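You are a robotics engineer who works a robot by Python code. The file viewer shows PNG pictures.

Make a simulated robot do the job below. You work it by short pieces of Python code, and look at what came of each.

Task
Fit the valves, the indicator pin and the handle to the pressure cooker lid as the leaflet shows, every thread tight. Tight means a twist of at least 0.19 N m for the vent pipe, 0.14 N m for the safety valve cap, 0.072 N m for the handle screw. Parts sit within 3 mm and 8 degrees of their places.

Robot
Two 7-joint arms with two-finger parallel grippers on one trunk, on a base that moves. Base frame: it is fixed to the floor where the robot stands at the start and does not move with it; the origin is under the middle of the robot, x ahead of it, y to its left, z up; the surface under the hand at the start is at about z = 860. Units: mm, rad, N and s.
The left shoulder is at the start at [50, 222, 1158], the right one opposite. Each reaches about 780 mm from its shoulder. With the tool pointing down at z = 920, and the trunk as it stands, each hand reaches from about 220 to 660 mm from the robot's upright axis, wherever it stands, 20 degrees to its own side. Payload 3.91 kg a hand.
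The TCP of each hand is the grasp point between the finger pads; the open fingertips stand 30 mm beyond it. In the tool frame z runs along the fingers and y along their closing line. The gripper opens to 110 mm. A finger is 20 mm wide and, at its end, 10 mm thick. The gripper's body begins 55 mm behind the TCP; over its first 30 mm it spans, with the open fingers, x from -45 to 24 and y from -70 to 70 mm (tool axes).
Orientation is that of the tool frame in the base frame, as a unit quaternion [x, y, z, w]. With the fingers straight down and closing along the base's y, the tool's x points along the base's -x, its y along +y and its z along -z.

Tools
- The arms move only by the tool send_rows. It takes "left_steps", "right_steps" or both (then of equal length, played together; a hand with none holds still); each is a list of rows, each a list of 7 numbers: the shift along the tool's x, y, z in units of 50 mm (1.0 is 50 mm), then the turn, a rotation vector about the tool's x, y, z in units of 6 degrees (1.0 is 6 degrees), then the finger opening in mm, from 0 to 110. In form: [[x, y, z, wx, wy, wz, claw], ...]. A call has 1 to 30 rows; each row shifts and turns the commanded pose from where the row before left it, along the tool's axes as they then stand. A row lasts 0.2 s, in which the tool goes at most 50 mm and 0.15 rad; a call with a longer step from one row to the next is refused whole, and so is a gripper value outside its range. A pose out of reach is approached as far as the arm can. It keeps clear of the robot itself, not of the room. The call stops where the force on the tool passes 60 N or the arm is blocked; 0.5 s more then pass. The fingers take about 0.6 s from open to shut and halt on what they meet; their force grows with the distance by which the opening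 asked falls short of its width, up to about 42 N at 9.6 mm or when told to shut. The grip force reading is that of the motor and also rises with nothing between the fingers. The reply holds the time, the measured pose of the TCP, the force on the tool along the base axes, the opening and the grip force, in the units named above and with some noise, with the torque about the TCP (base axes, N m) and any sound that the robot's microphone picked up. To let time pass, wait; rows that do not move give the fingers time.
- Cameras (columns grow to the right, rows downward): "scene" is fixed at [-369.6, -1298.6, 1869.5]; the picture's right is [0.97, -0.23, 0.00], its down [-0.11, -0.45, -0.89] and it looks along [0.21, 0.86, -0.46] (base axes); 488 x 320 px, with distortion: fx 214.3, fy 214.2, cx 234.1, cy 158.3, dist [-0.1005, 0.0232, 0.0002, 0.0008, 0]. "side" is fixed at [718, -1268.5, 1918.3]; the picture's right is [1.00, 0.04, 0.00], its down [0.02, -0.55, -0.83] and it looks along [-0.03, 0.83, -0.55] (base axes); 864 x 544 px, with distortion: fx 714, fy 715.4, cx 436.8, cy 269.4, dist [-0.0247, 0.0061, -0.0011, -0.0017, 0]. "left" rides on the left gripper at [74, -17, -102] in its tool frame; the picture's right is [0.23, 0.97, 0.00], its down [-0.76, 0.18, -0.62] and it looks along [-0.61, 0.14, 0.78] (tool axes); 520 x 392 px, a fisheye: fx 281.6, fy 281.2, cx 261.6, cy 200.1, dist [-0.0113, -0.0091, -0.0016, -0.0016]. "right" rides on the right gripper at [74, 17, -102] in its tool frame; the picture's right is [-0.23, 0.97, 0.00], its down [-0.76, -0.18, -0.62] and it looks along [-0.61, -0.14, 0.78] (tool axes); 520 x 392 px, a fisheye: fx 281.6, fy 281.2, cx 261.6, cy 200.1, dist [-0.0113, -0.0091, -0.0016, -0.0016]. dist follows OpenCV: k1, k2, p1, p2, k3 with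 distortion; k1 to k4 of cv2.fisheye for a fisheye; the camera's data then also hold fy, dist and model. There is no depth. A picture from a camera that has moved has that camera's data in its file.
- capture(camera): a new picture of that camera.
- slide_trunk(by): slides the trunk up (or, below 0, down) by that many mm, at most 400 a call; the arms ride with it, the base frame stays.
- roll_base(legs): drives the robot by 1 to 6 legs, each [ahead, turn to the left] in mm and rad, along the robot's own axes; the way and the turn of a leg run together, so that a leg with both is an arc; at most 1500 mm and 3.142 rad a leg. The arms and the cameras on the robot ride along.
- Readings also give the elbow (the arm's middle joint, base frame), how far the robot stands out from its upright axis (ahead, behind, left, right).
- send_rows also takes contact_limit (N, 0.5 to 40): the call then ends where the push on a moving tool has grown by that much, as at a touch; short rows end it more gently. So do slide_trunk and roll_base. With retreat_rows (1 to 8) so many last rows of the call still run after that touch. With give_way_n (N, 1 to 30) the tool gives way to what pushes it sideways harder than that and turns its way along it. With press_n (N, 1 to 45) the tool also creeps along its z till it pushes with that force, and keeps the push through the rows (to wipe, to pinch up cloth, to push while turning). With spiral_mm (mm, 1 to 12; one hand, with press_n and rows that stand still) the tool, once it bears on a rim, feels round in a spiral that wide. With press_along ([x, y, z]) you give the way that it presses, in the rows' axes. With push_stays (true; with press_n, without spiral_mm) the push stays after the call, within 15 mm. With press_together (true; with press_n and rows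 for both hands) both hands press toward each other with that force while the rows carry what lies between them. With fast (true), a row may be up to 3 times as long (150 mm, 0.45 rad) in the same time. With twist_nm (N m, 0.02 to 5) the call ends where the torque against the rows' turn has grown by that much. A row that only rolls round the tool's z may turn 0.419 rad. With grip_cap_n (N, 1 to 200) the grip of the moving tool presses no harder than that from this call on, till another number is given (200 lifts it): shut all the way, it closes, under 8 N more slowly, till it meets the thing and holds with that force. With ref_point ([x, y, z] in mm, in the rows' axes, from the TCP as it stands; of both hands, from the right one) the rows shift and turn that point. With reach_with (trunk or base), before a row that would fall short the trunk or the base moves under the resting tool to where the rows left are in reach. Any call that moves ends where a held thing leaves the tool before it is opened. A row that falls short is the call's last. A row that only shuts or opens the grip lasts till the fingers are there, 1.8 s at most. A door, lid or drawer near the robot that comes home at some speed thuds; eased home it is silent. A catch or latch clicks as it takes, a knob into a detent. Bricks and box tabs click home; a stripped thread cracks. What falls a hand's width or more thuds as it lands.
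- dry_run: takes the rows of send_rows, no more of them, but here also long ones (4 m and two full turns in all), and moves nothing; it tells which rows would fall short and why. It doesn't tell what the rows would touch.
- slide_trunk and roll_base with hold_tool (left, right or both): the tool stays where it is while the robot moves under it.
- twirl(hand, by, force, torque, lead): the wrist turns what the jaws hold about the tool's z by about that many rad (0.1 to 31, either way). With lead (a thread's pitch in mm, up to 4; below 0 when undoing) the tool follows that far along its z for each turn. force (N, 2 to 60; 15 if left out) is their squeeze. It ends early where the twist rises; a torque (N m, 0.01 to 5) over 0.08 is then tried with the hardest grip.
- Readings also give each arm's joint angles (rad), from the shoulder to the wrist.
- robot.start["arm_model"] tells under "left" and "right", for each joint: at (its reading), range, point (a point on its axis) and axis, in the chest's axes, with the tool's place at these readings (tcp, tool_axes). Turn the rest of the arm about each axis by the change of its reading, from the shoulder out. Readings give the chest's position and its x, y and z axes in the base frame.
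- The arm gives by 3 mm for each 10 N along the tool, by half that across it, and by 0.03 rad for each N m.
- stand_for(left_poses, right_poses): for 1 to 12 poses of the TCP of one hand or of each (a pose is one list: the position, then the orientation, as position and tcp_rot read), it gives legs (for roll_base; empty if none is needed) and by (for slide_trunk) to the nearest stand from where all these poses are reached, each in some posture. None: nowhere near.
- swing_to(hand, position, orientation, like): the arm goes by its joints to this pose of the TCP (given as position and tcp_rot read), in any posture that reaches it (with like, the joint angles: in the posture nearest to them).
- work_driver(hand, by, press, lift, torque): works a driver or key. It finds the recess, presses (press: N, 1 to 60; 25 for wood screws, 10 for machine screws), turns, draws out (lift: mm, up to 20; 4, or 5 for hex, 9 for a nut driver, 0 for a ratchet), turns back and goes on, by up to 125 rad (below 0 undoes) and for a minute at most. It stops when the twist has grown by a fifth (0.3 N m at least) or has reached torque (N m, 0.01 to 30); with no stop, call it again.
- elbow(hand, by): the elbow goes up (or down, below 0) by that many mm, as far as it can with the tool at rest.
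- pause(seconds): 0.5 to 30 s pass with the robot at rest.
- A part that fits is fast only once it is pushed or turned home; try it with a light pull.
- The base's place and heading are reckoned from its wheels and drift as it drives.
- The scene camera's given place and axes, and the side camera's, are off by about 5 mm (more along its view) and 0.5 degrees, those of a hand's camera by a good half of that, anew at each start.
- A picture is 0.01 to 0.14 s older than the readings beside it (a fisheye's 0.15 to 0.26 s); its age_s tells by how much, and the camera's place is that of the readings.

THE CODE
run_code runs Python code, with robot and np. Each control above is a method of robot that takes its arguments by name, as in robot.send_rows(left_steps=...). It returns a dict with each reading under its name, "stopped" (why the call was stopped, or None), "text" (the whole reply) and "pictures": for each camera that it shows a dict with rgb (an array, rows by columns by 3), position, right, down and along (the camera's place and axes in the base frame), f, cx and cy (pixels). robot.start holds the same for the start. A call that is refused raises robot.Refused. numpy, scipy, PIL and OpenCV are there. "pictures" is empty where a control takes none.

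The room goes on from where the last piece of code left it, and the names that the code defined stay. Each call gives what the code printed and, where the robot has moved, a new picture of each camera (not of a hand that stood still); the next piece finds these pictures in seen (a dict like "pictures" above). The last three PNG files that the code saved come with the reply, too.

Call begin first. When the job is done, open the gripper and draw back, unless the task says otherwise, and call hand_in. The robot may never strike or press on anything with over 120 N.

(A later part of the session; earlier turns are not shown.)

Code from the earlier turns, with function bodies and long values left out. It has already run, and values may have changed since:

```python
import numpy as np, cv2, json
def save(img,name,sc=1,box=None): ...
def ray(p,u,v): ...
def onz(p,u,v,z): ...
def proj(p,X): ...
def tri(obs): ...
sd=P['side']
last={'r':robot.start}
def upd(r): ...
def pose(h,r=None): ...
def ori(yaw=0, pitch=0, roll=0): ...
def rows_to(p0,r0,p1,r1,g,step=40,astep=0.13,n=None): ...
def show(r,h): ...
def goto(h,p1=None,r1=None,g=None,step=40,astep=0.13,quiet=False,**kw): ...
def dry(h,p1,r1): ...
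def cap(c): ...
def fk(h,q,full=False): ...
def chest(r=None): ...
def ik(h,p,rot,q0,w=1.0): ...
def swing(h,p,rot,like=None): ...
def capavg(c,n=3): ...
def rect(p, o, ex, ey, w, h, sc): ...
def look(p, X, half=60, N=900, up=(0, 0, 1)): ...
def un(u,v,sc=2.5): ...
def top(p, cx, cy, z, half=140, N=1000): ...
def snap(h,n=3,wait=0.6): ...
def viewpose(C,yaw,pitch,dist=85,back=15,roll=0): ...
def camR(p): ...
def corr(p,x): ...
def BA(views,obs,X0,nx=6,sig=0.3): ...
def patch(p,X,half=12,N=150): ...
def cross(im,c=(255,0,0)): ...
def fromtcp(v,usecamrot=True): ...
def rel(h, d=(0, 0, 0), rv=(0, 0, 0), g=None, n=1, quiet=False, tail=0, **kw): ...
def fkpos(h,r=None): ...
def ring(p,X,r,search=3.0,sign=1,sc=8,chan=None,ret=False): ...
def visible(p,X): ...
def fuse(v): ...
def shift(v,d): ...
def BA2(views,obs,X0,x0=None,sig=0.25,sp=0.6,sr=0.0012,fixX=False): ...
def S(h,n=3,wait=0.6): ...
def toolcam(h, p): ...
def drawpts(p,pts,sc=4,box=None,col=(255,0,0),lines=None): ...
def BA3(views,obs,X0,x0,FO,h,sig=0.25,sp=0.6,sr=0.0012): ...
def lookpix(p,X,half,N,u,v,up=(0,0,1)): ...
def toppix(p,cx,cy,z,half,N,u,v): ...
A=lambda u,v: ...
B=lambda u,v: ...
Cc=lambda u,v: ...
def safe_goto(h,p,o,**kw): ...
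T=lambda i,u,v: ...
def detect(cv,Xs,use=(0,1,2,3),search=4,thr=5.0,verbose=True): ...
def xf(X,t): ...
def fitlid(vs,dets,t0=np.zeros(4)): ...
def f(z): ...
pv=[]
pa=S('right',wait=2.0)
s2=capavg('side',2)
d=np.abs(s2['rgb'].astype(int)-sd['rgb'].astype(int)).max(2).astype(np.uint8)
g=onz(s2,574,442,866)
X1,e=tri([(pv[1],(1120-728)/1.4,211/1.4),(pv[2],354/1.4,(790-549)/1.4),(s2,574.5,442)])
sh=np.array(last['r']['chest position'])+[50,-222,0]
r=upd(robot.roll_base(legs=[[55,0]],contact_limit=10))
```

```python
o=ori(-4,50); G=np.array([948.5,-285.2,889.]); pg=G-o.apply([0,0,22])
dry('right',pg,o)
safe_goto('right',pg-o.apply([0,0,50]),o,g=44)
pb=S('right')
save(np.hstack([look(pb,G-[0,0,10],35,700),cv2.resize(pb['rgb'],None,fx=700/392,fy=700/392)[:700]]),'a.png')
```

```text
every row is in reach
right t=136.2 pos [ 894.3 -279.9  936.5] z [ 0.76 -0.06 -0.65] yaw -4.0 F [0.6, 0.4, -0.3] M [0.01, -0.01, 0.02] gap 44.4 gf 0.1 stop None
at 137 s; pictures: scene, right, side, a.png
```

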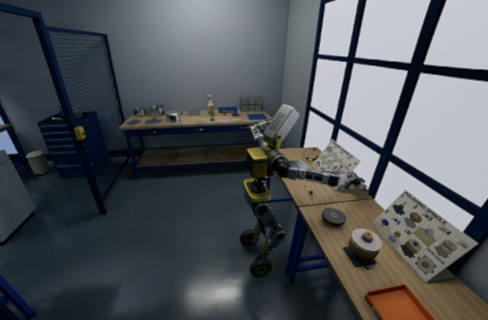

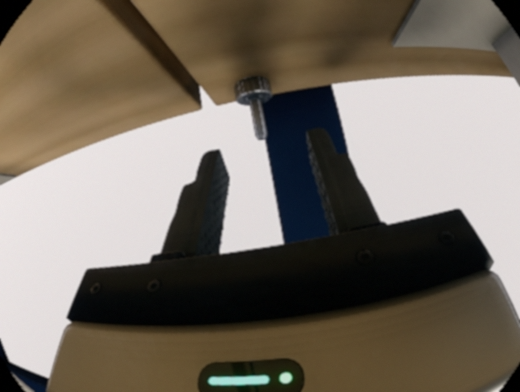

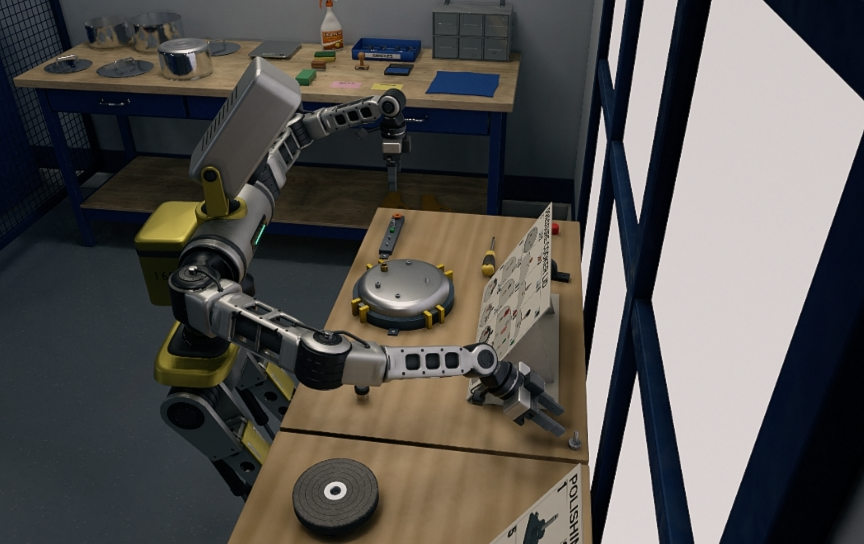

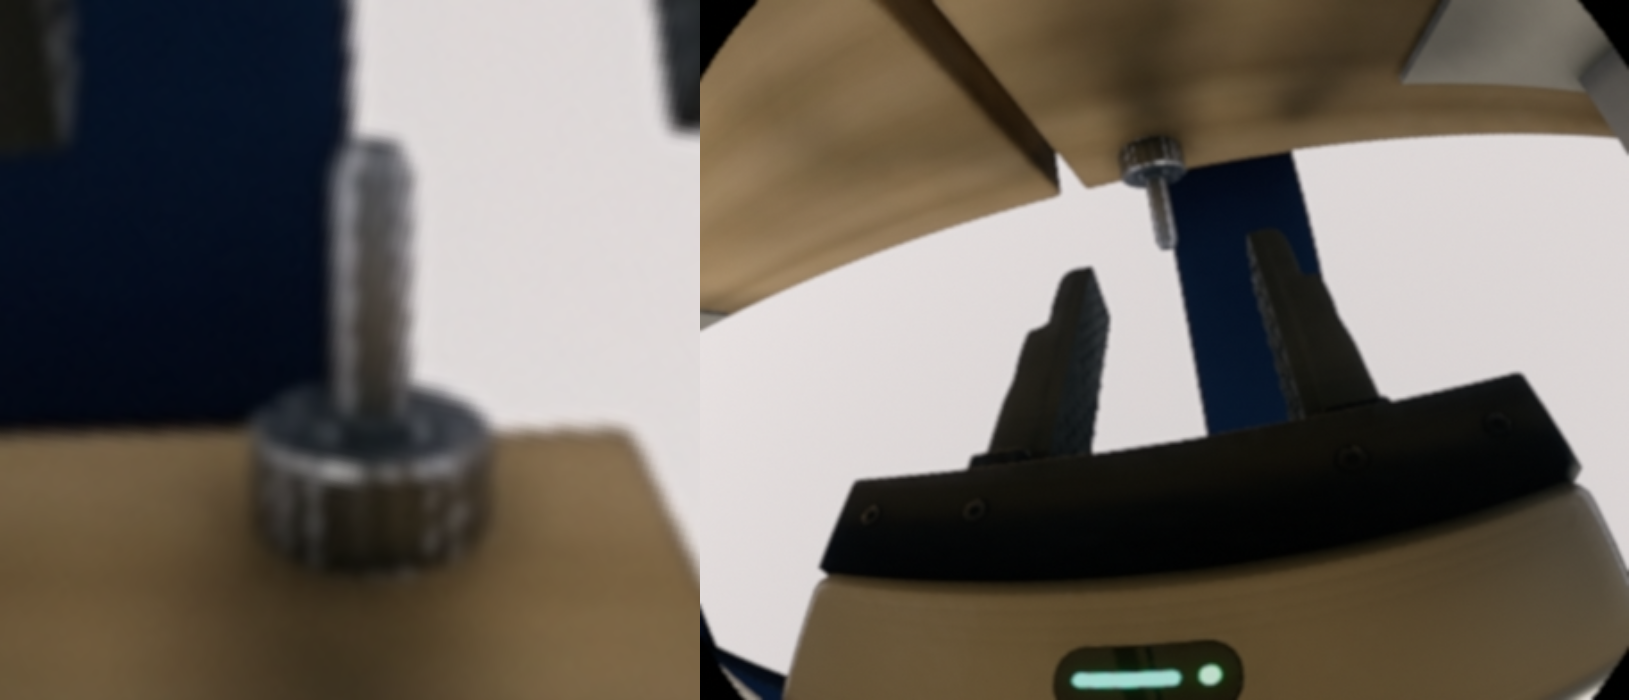

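```python
lp=lambda u,v:lookpix(pb,G-[0,0,10],35,700,u,v)
e1=onz(*lp(372,570),860); d=e1-pb['position']; d[2]=0; d/=np.linalg.norm(d); c1=e1+12*d; print(c1)
def height_at(p,u,v,xy):
    o_,d_=ray(p,u,v); t=((np.array(xy)[:2]-o_[:2])@d_[:2])/(d_[:2]@d_[:2]); return o_+t*d_
print('base top',height_at(*lp(372,430),c1),'stem top',height_at(*lp(370,148),c1))
G=np.array([c1[0],c1[1],889.]); pg=G-o.apply([0,0,22])
goto('right',pg-o.apply([0,0,15]),o,step=15,contact_limit=6)
goto('right',pg,o,step=8,contact_limit=6)
pb=S('right')
save(look(pb,G-[0,0,5],35,700),'a.png')
```

```text
[ 949.18 -287.7   860.  ]
base top [ 949.19 -287.63  869.81] stem top [ 949.24 -287.32  899.43]
right t=138.7 pos [ 919.6 -285.2  910.9] z [ 0.77 -0.05 -0.64] yaw -3.5 F [-0.4, 0.7, 0.2] M [0.02, 0.0, 0.0] gap 44.4 gf 0.0 stop None
right t=139.7 pos [ 931.  -286.5  903.5] z [ 0.76 -0.06 -0.64] yaw -4.1 F [-0.6, -0.2, 0.3] M [0.0, 0.0, 0.01] gap 44.4 gf 0.1 stop None
at 140 s; pictures: scene, right, side, a.png
```

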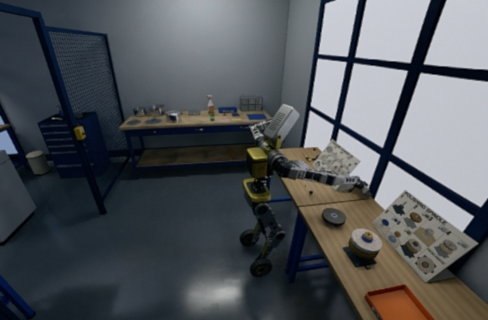

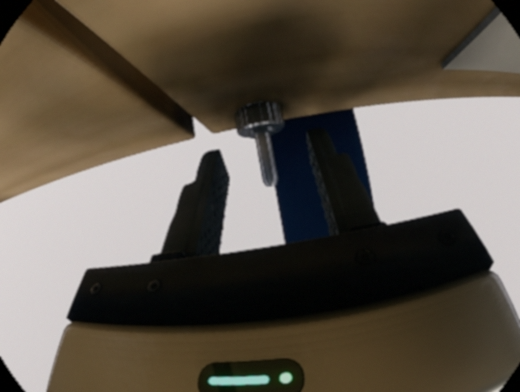

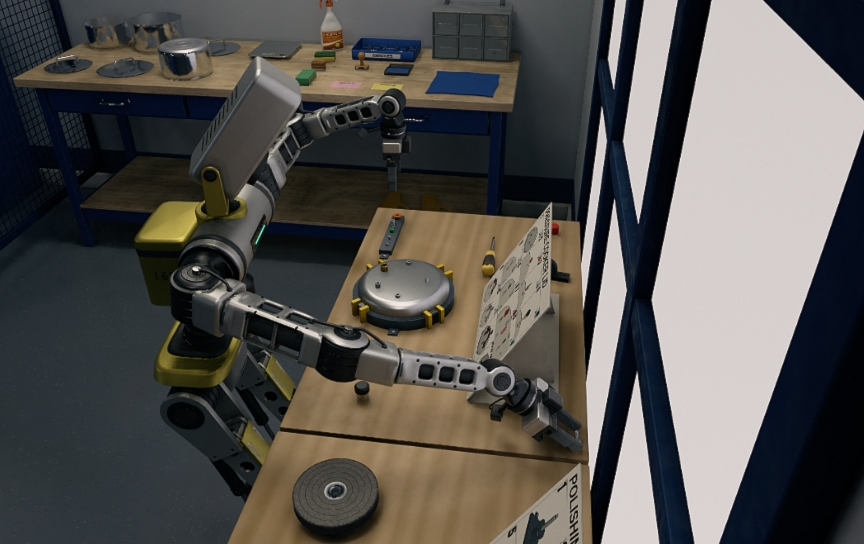

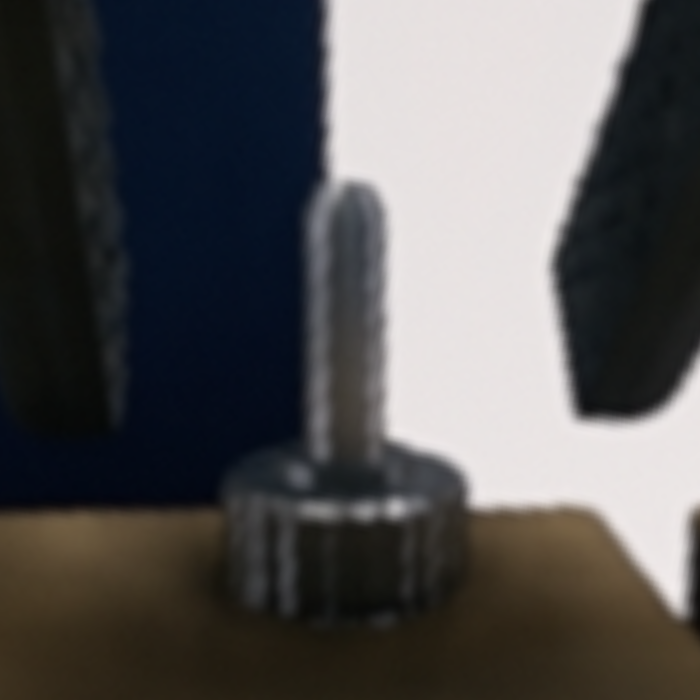

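```python
rel('right',(1,0,-2),contact_limit=5)
rel('right',g=14,tail=2,quiet=True)
rel('right',g=0,tail=5,grip_cap_n=18)
zg=pose('right')[0][2]
rel('right',(-10,0,25),n=3)
pb=S('right')
save(look(pb,pb['T']+pb['Rt'].apply([0,0,22])-[0,0,5],35,700),'a.png')
```

```text
right t=141.0 pos [ 932.1 -288.6  900.2] z [ 0.77 -0.06 -0.64] yaw -4.1 F [0.4, 1.4, 0.1] M [0.0, -0.01, 0.01] gap 44.4 gf 0.0 stop None
right t=143.7 pos [ 932.2 -288.6  900.7] z [ 0.77 -0.06 -0.64] yaw -4.3 F [0.0, -0.5, 2.7] M [-0.01, -0.03, -0.01] gap 6.3 gf 35.2 stop None
right t=144.7 pos [ 923.1 -288.6  924.5] z [ 0.77 -0.06 -0.64] yaw -4.1 F [-0.7, -0.3, -0.3] M [0.02, 0.02, 0.01] gap 6.3 gf 35.2 stop None
at 145 s; pictures: scene, right, side, a.png
```

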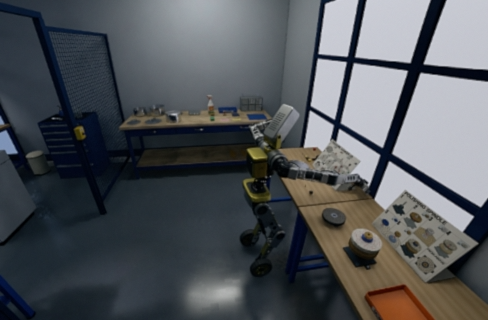

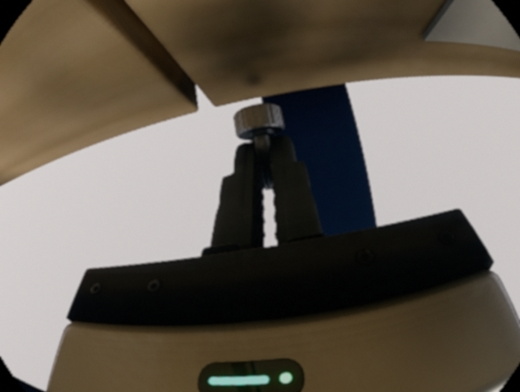

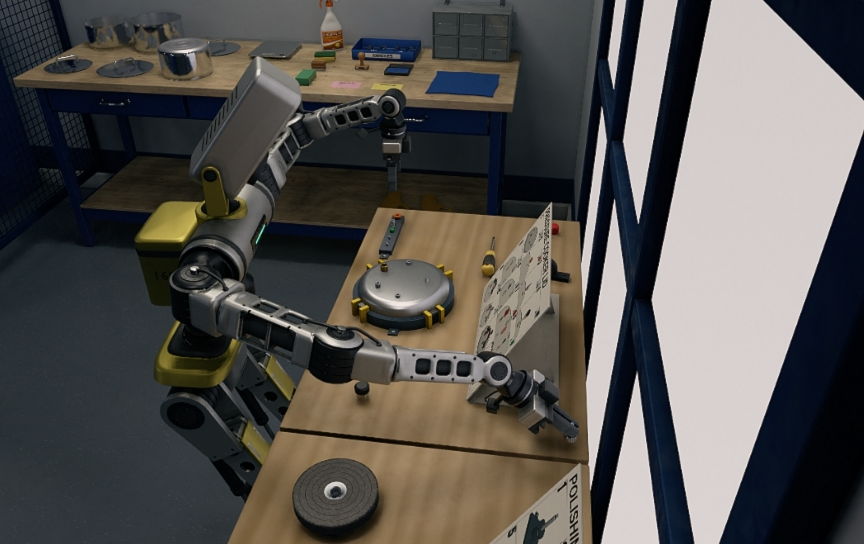

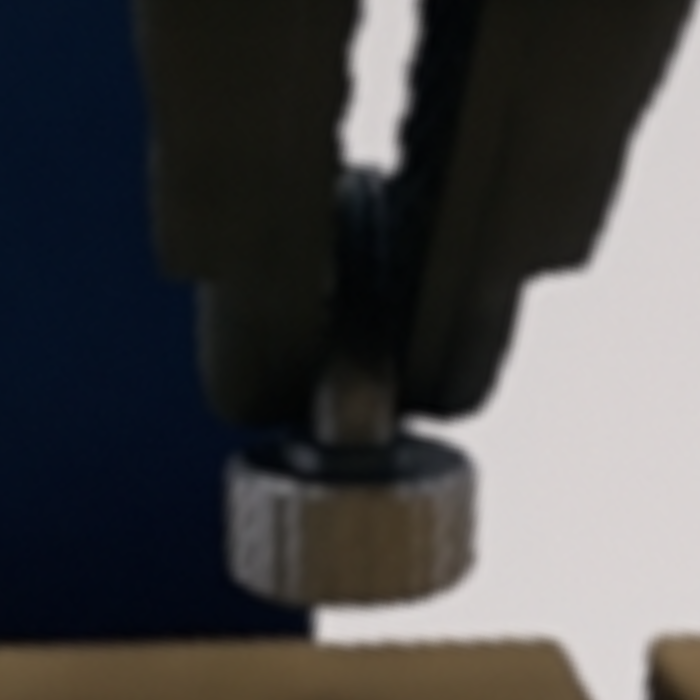

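```python
goto('right',[800,-295,975],o)
goto('right',[650,-280,985],o)
o2=ori(10,50)
safe_goto('right',[655,-20,975],o2)
goto('right',[655,-20,915],o2,step=20)
r=rel('right',(0,0,-22),n=11,contact_limit=3)
pb=S('right')
```

```text
right t=146.6 pos [ 801.7 -293.8  976.8] z [ 0.77 -0.06 -0.64] yaw -4.2 F [0.4, 0.7, -1.5] M [0.01, -0.01, 0.0] gap 6.3 gf 34.8 stop None
right t=147.8 pos [ 649.6 -279.7  983.8] z [ 0.77 -0.06 -0.64] yaw -4.2 F [0.7, -0.1, -0.2] M [-0.01, -0.03, -0.01] gap 6.3 gf 35.2 stop None
right t=149.6 pos [653.5 -19.9 973.3] z [ 0.75  0.14 -0.65] yaw 10.4 F [0.7, -0.1, -0.3] M [0.03, 0.0, 0.01] gap 6.3 gf 35.3 stop None
right t=150.6 pos [651.9 -21.5 916. ] z [ 0.75  0.13 -0.64] yaw 9.3 F [-0.6, 0.0, 0.5] M [0.0, 0.03, -0.01] gap 6.3 gf 35.2 stop None
right t=153.1 pos [654.8 -21.7 900.6] z [ 0.76  0.13 -0.64] yaw 9.4 F [0.3, 0.6, 1.1] M [-0.08, -0.01, -0.02] gap 6.3 gf 34.9 stop stopped in row 10 (right hand): the force on the tool changed by as much as was asked; the commanded pose now lies on the row's line, as far along as the tool got
at 154 s; pictures: scene, right, side
```

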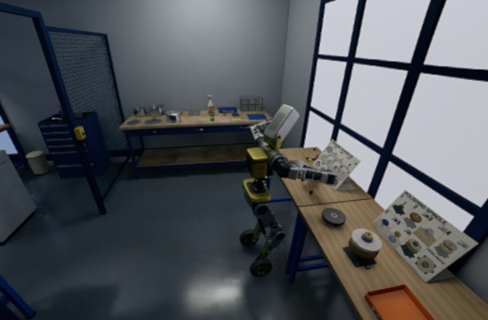

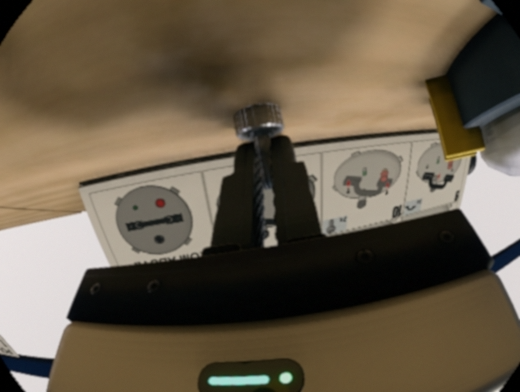

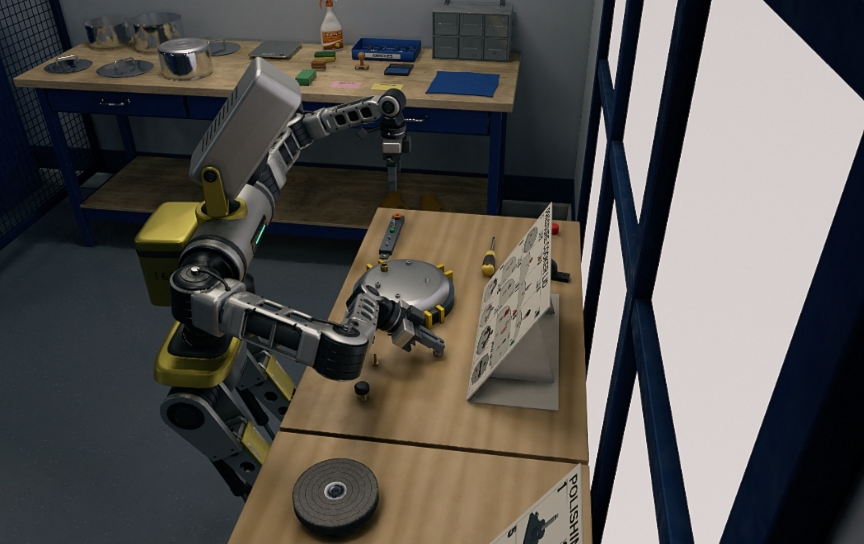

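```python
rel('right',g=12,tail=2,quiet=True)
rel('right',g=34,tail=2,quiet=True)
rel('right',(-20,-3,50),n=4)
goto('right',[600,-60,1010],ori(10,20),g=80)
goto('right',[500,-110,975],ori(10,20))
pc=S('right')
save(np.hstack([look(pc,[530,-67,872],30,600),look(pc,[514,-159,875],30,600)]),'a.png')
```

```text
right t=157.0 pos [634.7 -22.9 949.7] z [ 0.76  0.13 -0.64] yaw 9.4 F [-0.2, -0.2, -0.3] M [0.0, 0.03, 0.0] gap 33.4 gf 0.0 stop None
right t=158.5 pos [ 601.9  -57.7 1010.7] z [ 0.33  0.06 -0.94] yaw 10.3 F [-0.3, -0.6, 0.5] M [-0.01, 0.02, 0.0] gap 80.5 gf 0.0 stop None
right t=159.6 pos [ 497.9 -111.8  975.5] z [ 0.34  0.07 -0.94] yaw 10.0 F [-1.2, -0.2, 0.8] M [0.0, 0.01, 0.03] gap 80.5 gf 0.0 stop None
at 160 s; pictures: scene, right, side, a.png
```

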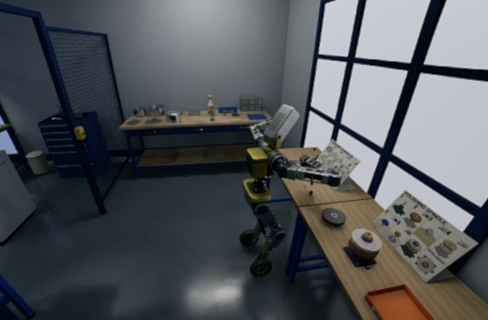

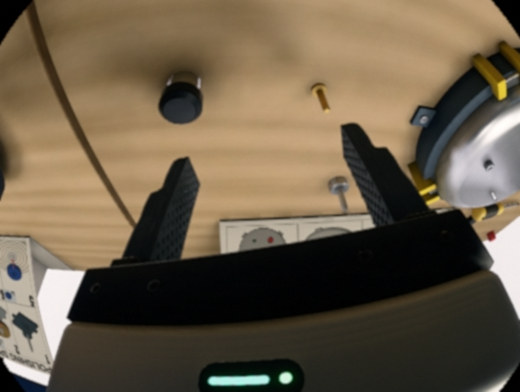

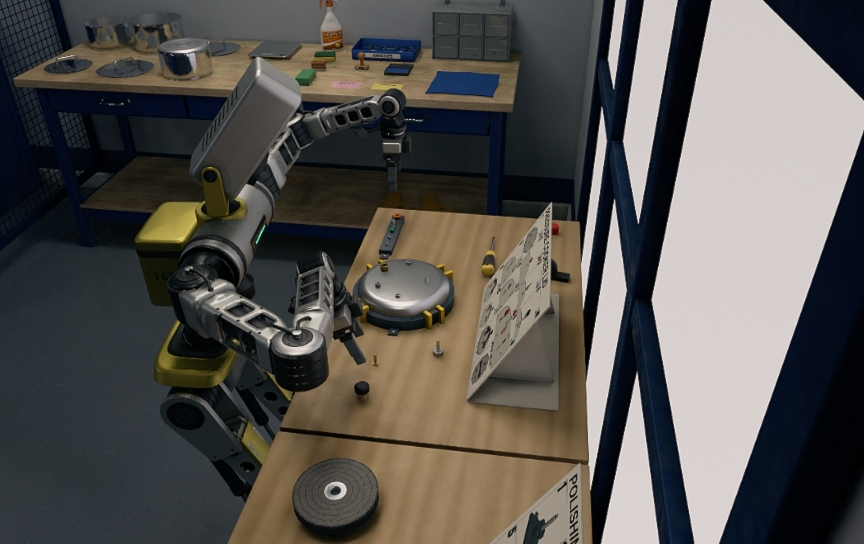

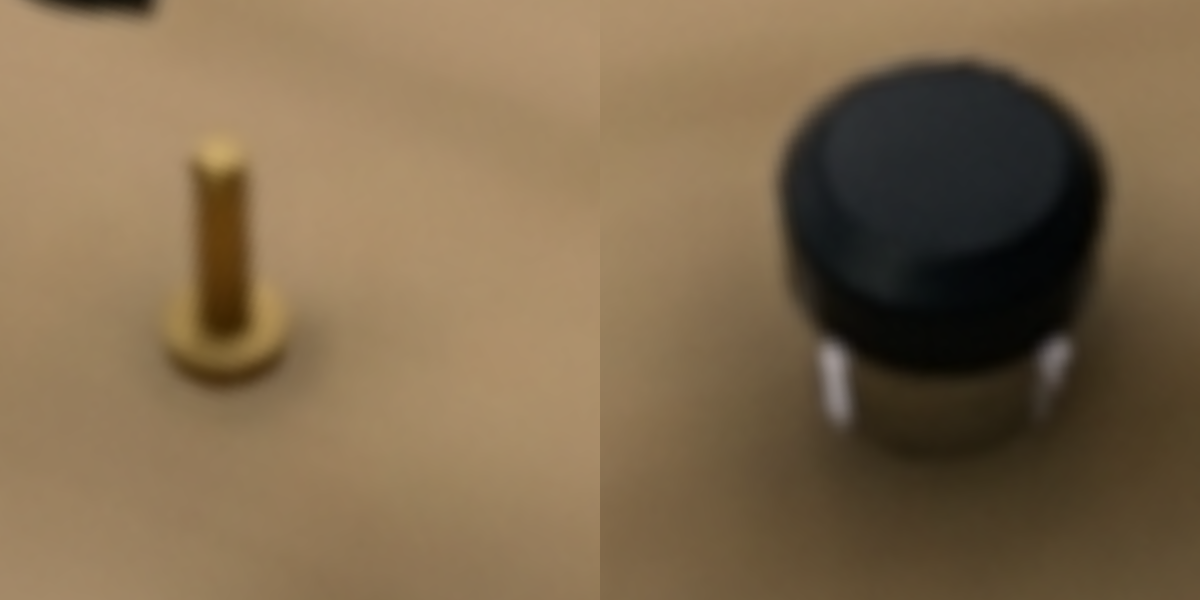

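```python
goto('right',[480,-200,1100],ori(20,0))
goto('left',[520,330,1120],ori(0,0))
def P7(p,o): return [float(a) for a in p]+[float(a) for a in o.as_quat()]
for pitch in (30,40,50):
    oc=ori(0,pitch); oh=ori(-13,min(pitch,30))
    r=robot.stand_for(left_poses=[P7(np.array([985,541,878])-oc.apply([0,0,22]),oc),P7(np.array([918,322,903])-oh.apply([0,0,20]),oh)]); print(pitch,r['text'])
    r=robot.stand_for(left_poses=[P7(np.array([985,541,878])-oc.apply([0,0,22]),oc)]); print(pitch,r['text'])
print(last['r']['stands out'])
```

```text
right t=161.4 pos [ 479.6 -203.9 1100.1] z [ 0.01  0.   -1.  ] yaw 19.9 F [1.5, 0.6, -0.1] M [0.03, 0.0, 0.0] gap 80.5 gf 0.1 stop None
left t=162.7 pos [ 521.2  333.2 1121.8] z [ 0.  0. -1.] yaw 0.2 F [0.6, 0.9, 1.0] M [-0.01, -0.01, -0.02] gap 109.9 gf 0.1 stop None
30 legs: [[0.0, 1.326], [309.2, 0.0], [0.0, -1.85]]
by: -200.0
30 legs: [[0.0, 1.326], [309.2, 0.0], [0.0, -1.85]]
by: -200.0
40 legs: [[0.0, 1.25], [237.2, 0.0], [0.0, -1.773]]
by: -200.0
40 legs: [[0.0, 1.25], [237.2, 0.0], [0.0, -1.773]]
by: -200.0
50 legs: [[0.0, 1.25], [237.2, 0.0], [0.0, -1.511]]
by: -100.0
50 legs: [[0.0, 1.25], [237.2, 0.0], [0.0, -1.511]]
by: -100.0
[388.0, 293.0, 569.0, 530.0]
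at 163 s; pictures: scene, right, left, side
```

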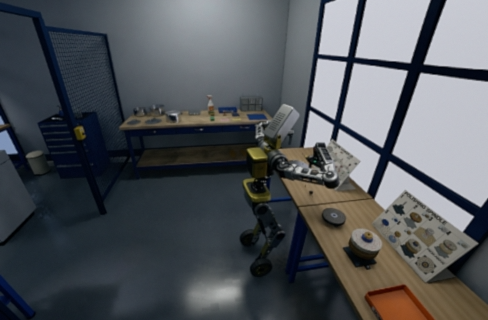

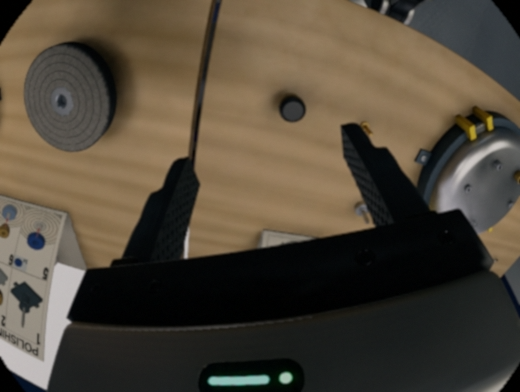

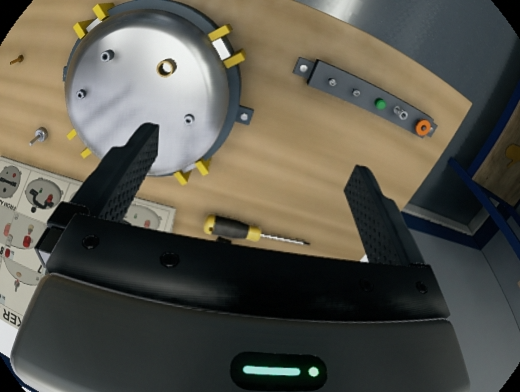

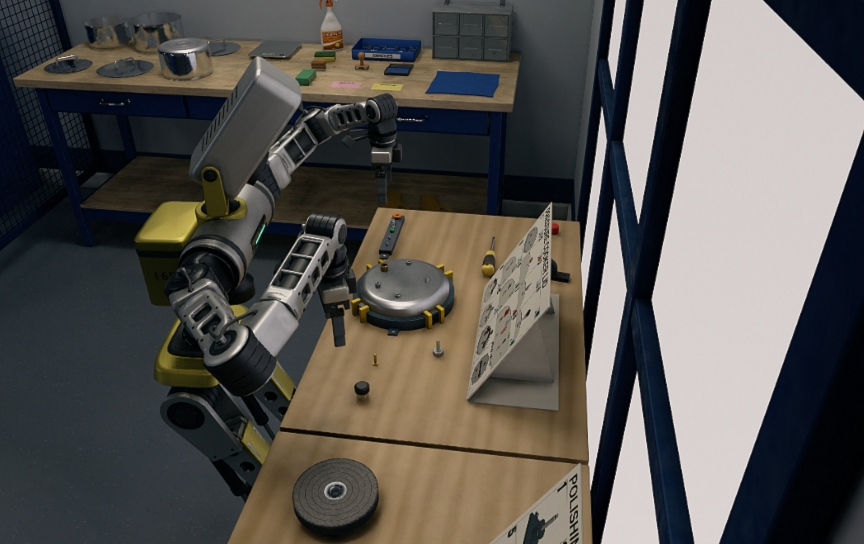

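```python
def drive_to(x,y,th,pre=150,back=0,cl=10):
    X,Y,H=last['r']['robot x, y, heading']
    legs=[]
    if back: legs.append([-back,0]); X-=back*np.cos(H); Y-=back*np.sin(H)
    px,py=x-pre*np.cos(th),y-pre*np.sin(th)
    a=np.arctan2(py-Y,px-X); d=np.hypot(px-X,py-Y)
    wrap=lambda t:(t+np.pi)%(2*np.pi)-np.pi
    if abs(wrap(a-H))>np.pi/2: a=wrap(a+np.pi); d=-d
    legs+=[[0,wrap(a-H)],[d,0],[0,wrap(th-a)]]
    legs=[[float(u),float(v)] for u,v in legs]; print(legs)
    r=upd(robot.roll_base(legs=legs)); print(r['stopped'],r['robot x, y, heading'])
    if r['stopped']: return r
    X,Y,H=r['robot x, y, heading']; d=(x-X)*np.cos(H)+(y-Y)*np.sin(H)
    r=upd(robot.roll_base(legs=[[float(d),0]],contact_limit=cl)); print(r['stopped'],r['robot x, y, heading'],r['chest position'])
    return r
drive_to(240,265,-0.24,pre=150,back=200);
```

```text
[[-200.0, 0.0], [0.0, 1.2255405979979326], [320.845801194686, 0.0], [0.0, -1.4595405979979328]]
None [98.4, 301.0, -0.252]
None [240.6, 264.9, -0.245] [239.2, 265.7, 1159.0]
at 176 s; pictures: scene, right, left, side
```

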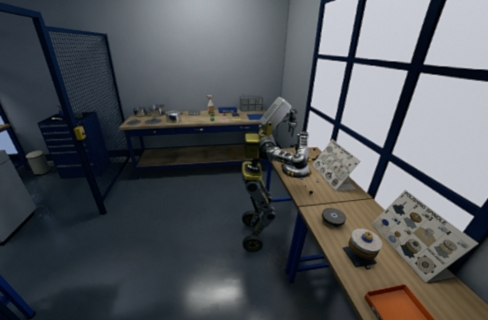

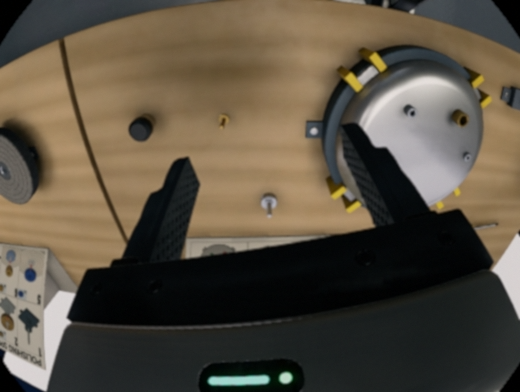

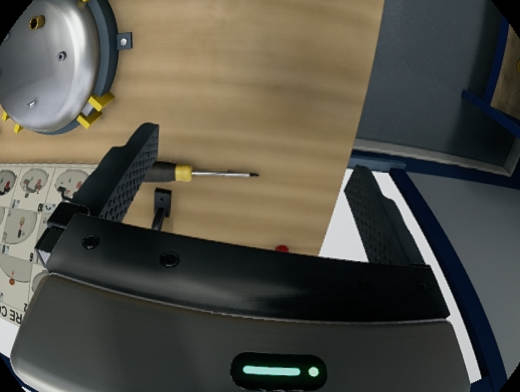

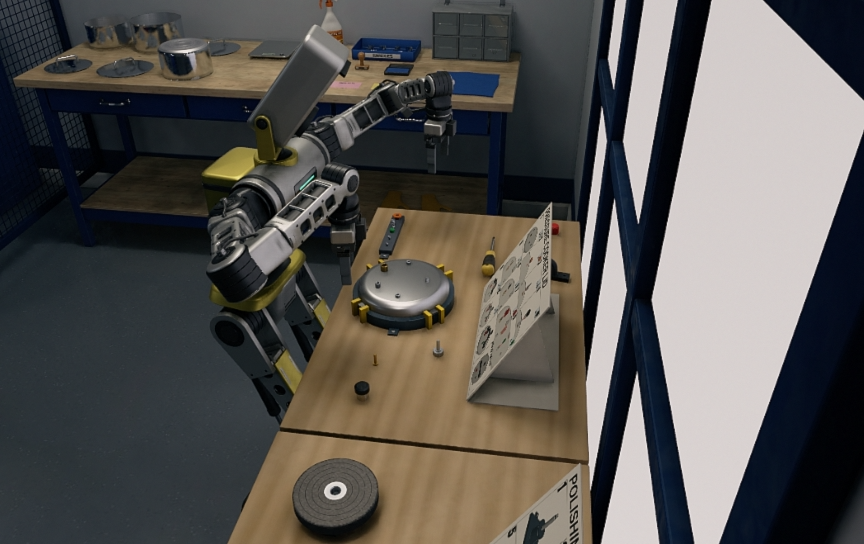

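```python
o=ori(5,30); G=np.array([985,541,876.])
safe_goto('left',G-o.apply([0,0,22+110])+[0,-25,0],ori(5,30),g=60); c0=S('left')
safe_goto('left',G-o.apply([0,0,22+50]),o,g=60); c1=S('left')
save(np.hstack([look(c0,G,40,700),look(c1,G,40,700)]),'a.png')
```

```text
left t=178.4 pos [919.7 508.5 991.1] z [ 0.5   0.04 -0.87] yaw 4.4 F [-0.4, 0.0, -0.3] M [0.01, 0.02, -0.02] gap 60.1 gf 0.1 stop None
left t=179.8 pos [950.3 538.1 934.8] z [ 0.49  0.04 -0.87] yaw 5.3 F [-0.2, -0.5, -0.4] M [0.04, -0.02, 0.01] gap 60.1 gf 0.0 stop None
at 180 s; pictures: scene, left, side, a.png
```

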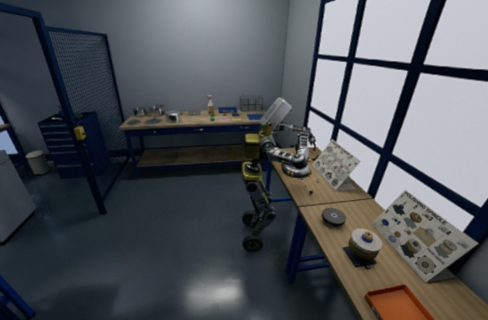

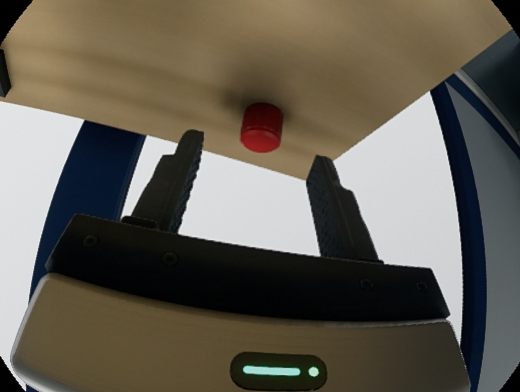

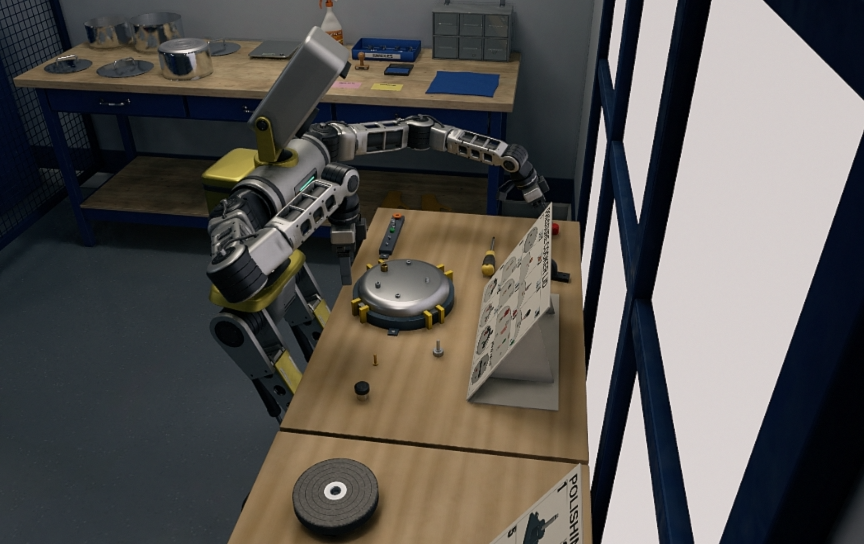

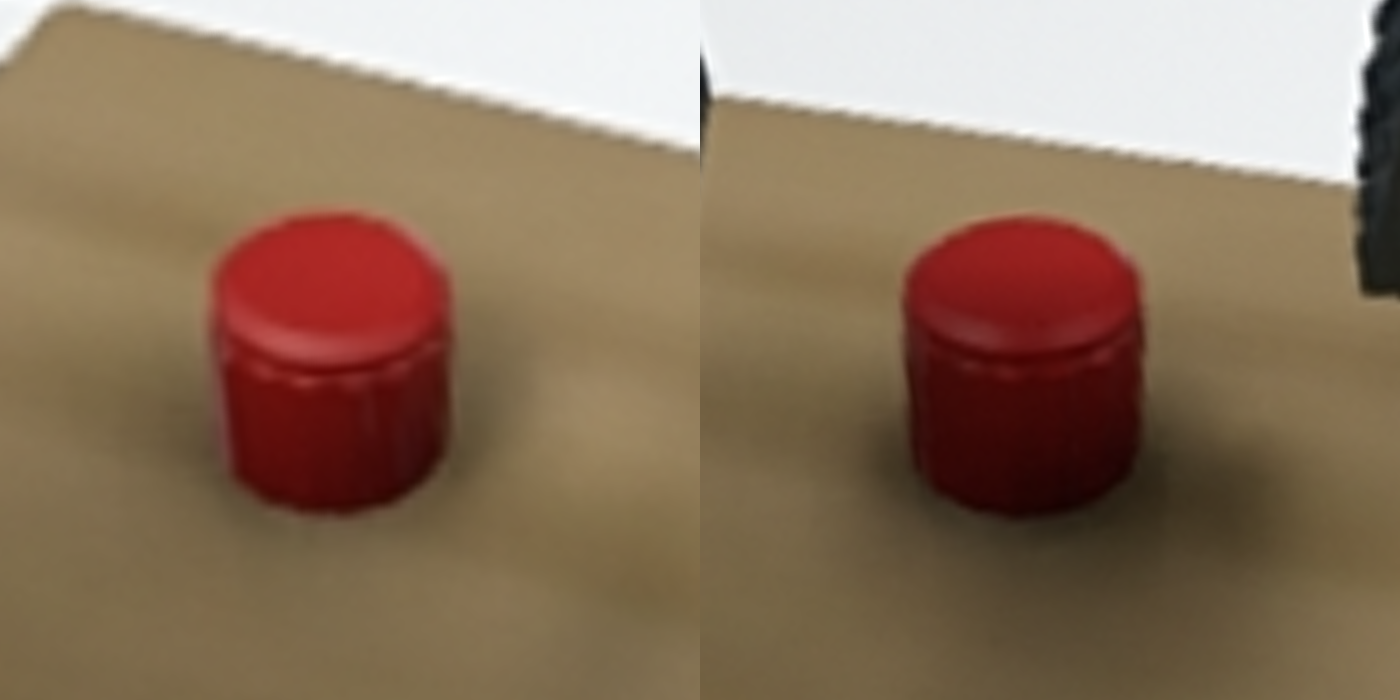

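```python
def frombase(p,u,v,r,z=860.):
    e=onz(p,u,v,z); d=e-p['position']; d[2]=0; d/=np.linalg.norm(d); return e+r*d
a=frombase(*lookpix(c0,G,40,700,334,514),13); b=frombase(*lookpix(c1,G,40,700,1026-700,516),13); print(a,b)
print(height_at(*lookpix(c0,G,40,700,333,272),a),height_at(*lookpix(c1,G,40,700,324,272),b))
G=np.array([b[0],b[1],876.]); pg=G-o.apply([0,0,21])
goto('left',pg-o.apply([0,0,12]),o,step=15,contact_limit=5)
goto('left',pg,o,step=6,contact_limit=5)
c2=S('left'); save(look(c2,G,40,700),'a.png')
```

```text
[986.73 543.56 860.  ] [986.88 544.35 860.  ]
[986.75 543.5  885.47] [986.89 544.27 884.99]
left t=182.2 pos [969.8 541.4 905.6] z [ 0.5   0.05 -0.86] yaw 5.2 F [0.7, -0.6, -0.7] M [0.0, -0.01, 0.01] gap 60.1 gf 0.1 stop None
left t=183.3 pos [976.4 545.5 894. ] z [ 0.5   0.04 -0.87] yaw 4.7 F [0.1, 0.1, -0.3] M [0.03, -0.02, 0.0] gap 60.1 gf 0.0 stop None
at 184 s; pictures: scene, left, side, a.png
```

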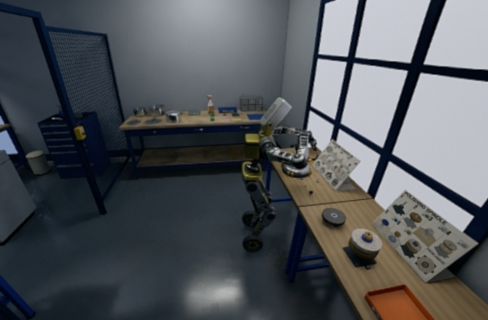

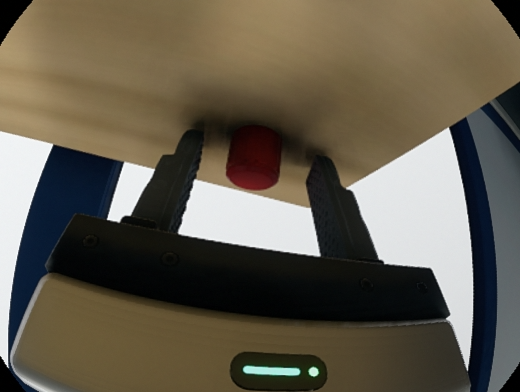

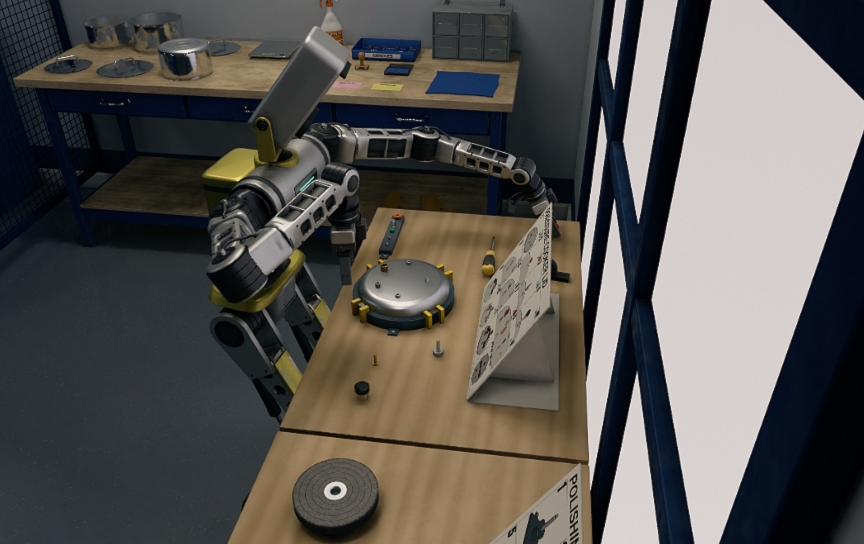

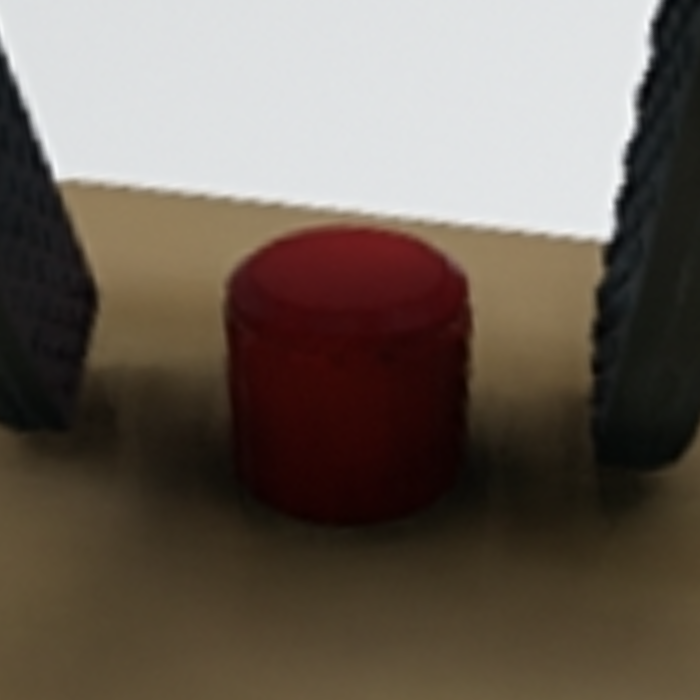

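```python
rel('left',g=32,tail=2,quiet=True)
rel('left',g=0,tail=5,grip_cap_n=18)
zg=pose('left')[0][2]
rel('left',(-10,0,40),n=3)
if last['r']['left_finger_gap']>20:
    goto('left',[900,520,980],o)
    safe_goto('left',[690,420,970],o)
    goto('left',[690,420,zg+12],o,step=20)
    rel('left',(0,0,-20),n=10,contact_limit=3)
```

```text
left t=186.4 pos [976.1 545.7 894. ] z [ 0.5   0.05 -0.87] yaw 4.7 F [-0.1, 0.5, -0.3] M [0.0, 0.01, 0.01] gap 26.9 gf 15.7 stop None
left t=187.5 pos [967.5 545.3 932.7] z [ 0.5   0.05 -0.87] yaw 4.7 F [0.4, 0.5, -0.2] M [-0.02, 0.0, -0.03] gap 26.9 gf 15.3 stop None
left t=188.5 pos [898.7 519.9 979.3] z [ 0.5   0.04 -0.87] yaw 5.0 F [0.2, -0.1, 0.0] M [0.02, 0.03, 0.01] gap 26.9 gf 15.9 stop None
left t=190.1 pos [689.9 420.7 975.1] z [ 0.5   0.04 -0.87] yaw 4.9 F [0.8, -1.1, -0.6] M [-0.03, 0.0, -0.04] gap 26.9 gf 15.8 stop None
left t=191.2 pos [691.5 420.2 904.9] z [ 0.5   0.04 -0.87] yaw 5.4 F [0.1, 0.4, 0.3] M [-0.01, -0.02, -0.06] gap 26.9 gf 15.1 stop None
left t=193.2 pos [692.6 417.9 894.6] z [ 0.5   0.04 -0.87] yaw 5.4 F [0.2, 0.6, 1.0] M [-0.01, -0.01, 0.0] gap 26.9 gf 15.1 stop stopped in row 7 (left hand): the force on the tool changed by as much as was asked; the commanded pose now lies on the row's line, as far along as the tool got
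at 193 s; pictures: scene, left, side
```

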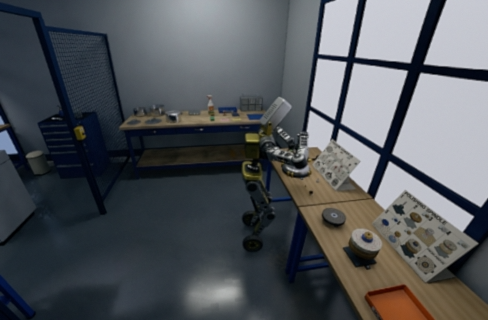

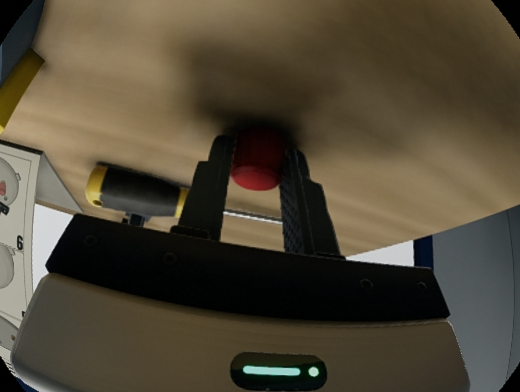

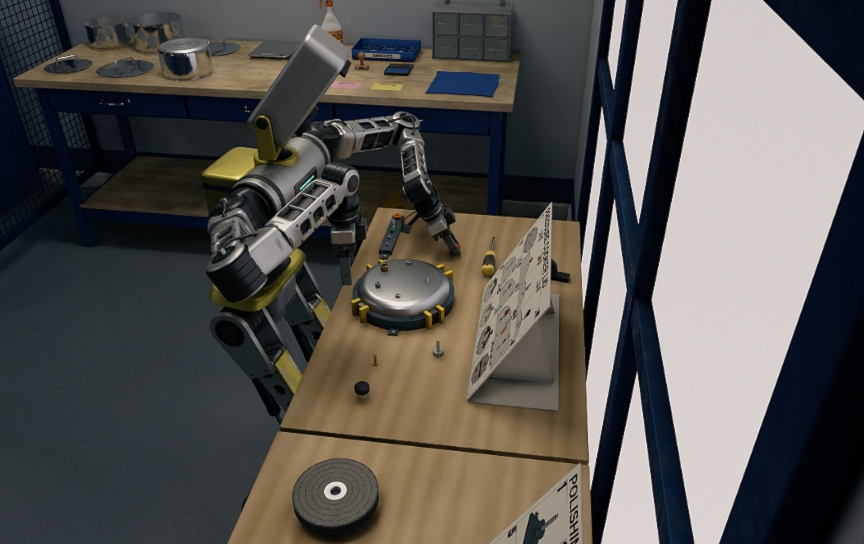

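```python
rel('left',g=34,tail=2,quiet=True); rel('left',g=50,tail=1,quiet=True)
rel('left',(-10,0,60),n=3)
o=ori(-13,20); G=np.array([921,324,903.])
safe_goto('left',[820,390,1010],ori(-13,20),g=50); h0=S('left')
safe_goto('left',G-o.apply([0,0,20+60])+[0,5,0],o,g=50); h1=S('left')
save(np.hstack([top(h0,925,325,872,110,700),top(h1,925,325,872,110,700)]),'a.png')
```

```text
left t=195.9 pos [681.6 417.8 952.7] z [ 0.5   0.04 -0.87] yaw 5.3 F [-0.9, 0.5, -0.2] M [0.0, -0.02, 0.01] gap 50.1 gf 0.1 stop None
left t=197.1 pos [ 820.7  390.5 1010.4] z [ 0.33 -0.07 -0.94] yaw -13.2 F [-0.8, -0.6, 0.8] M [-0.02, -0.02, 0.01] gap 50.1 gf 0.1 stop None
left t=198.7 pos [892.4 335.3 979.4] z [ 0.33 -0.08 -0.94] yaw -12.8 F [-0.9, 0.4, 0.5] M [0.01, -0.01, 0.03] gap 50.1 gf 0.0 stop None
at 199 s; pictures: scene, left, side, a.png
```

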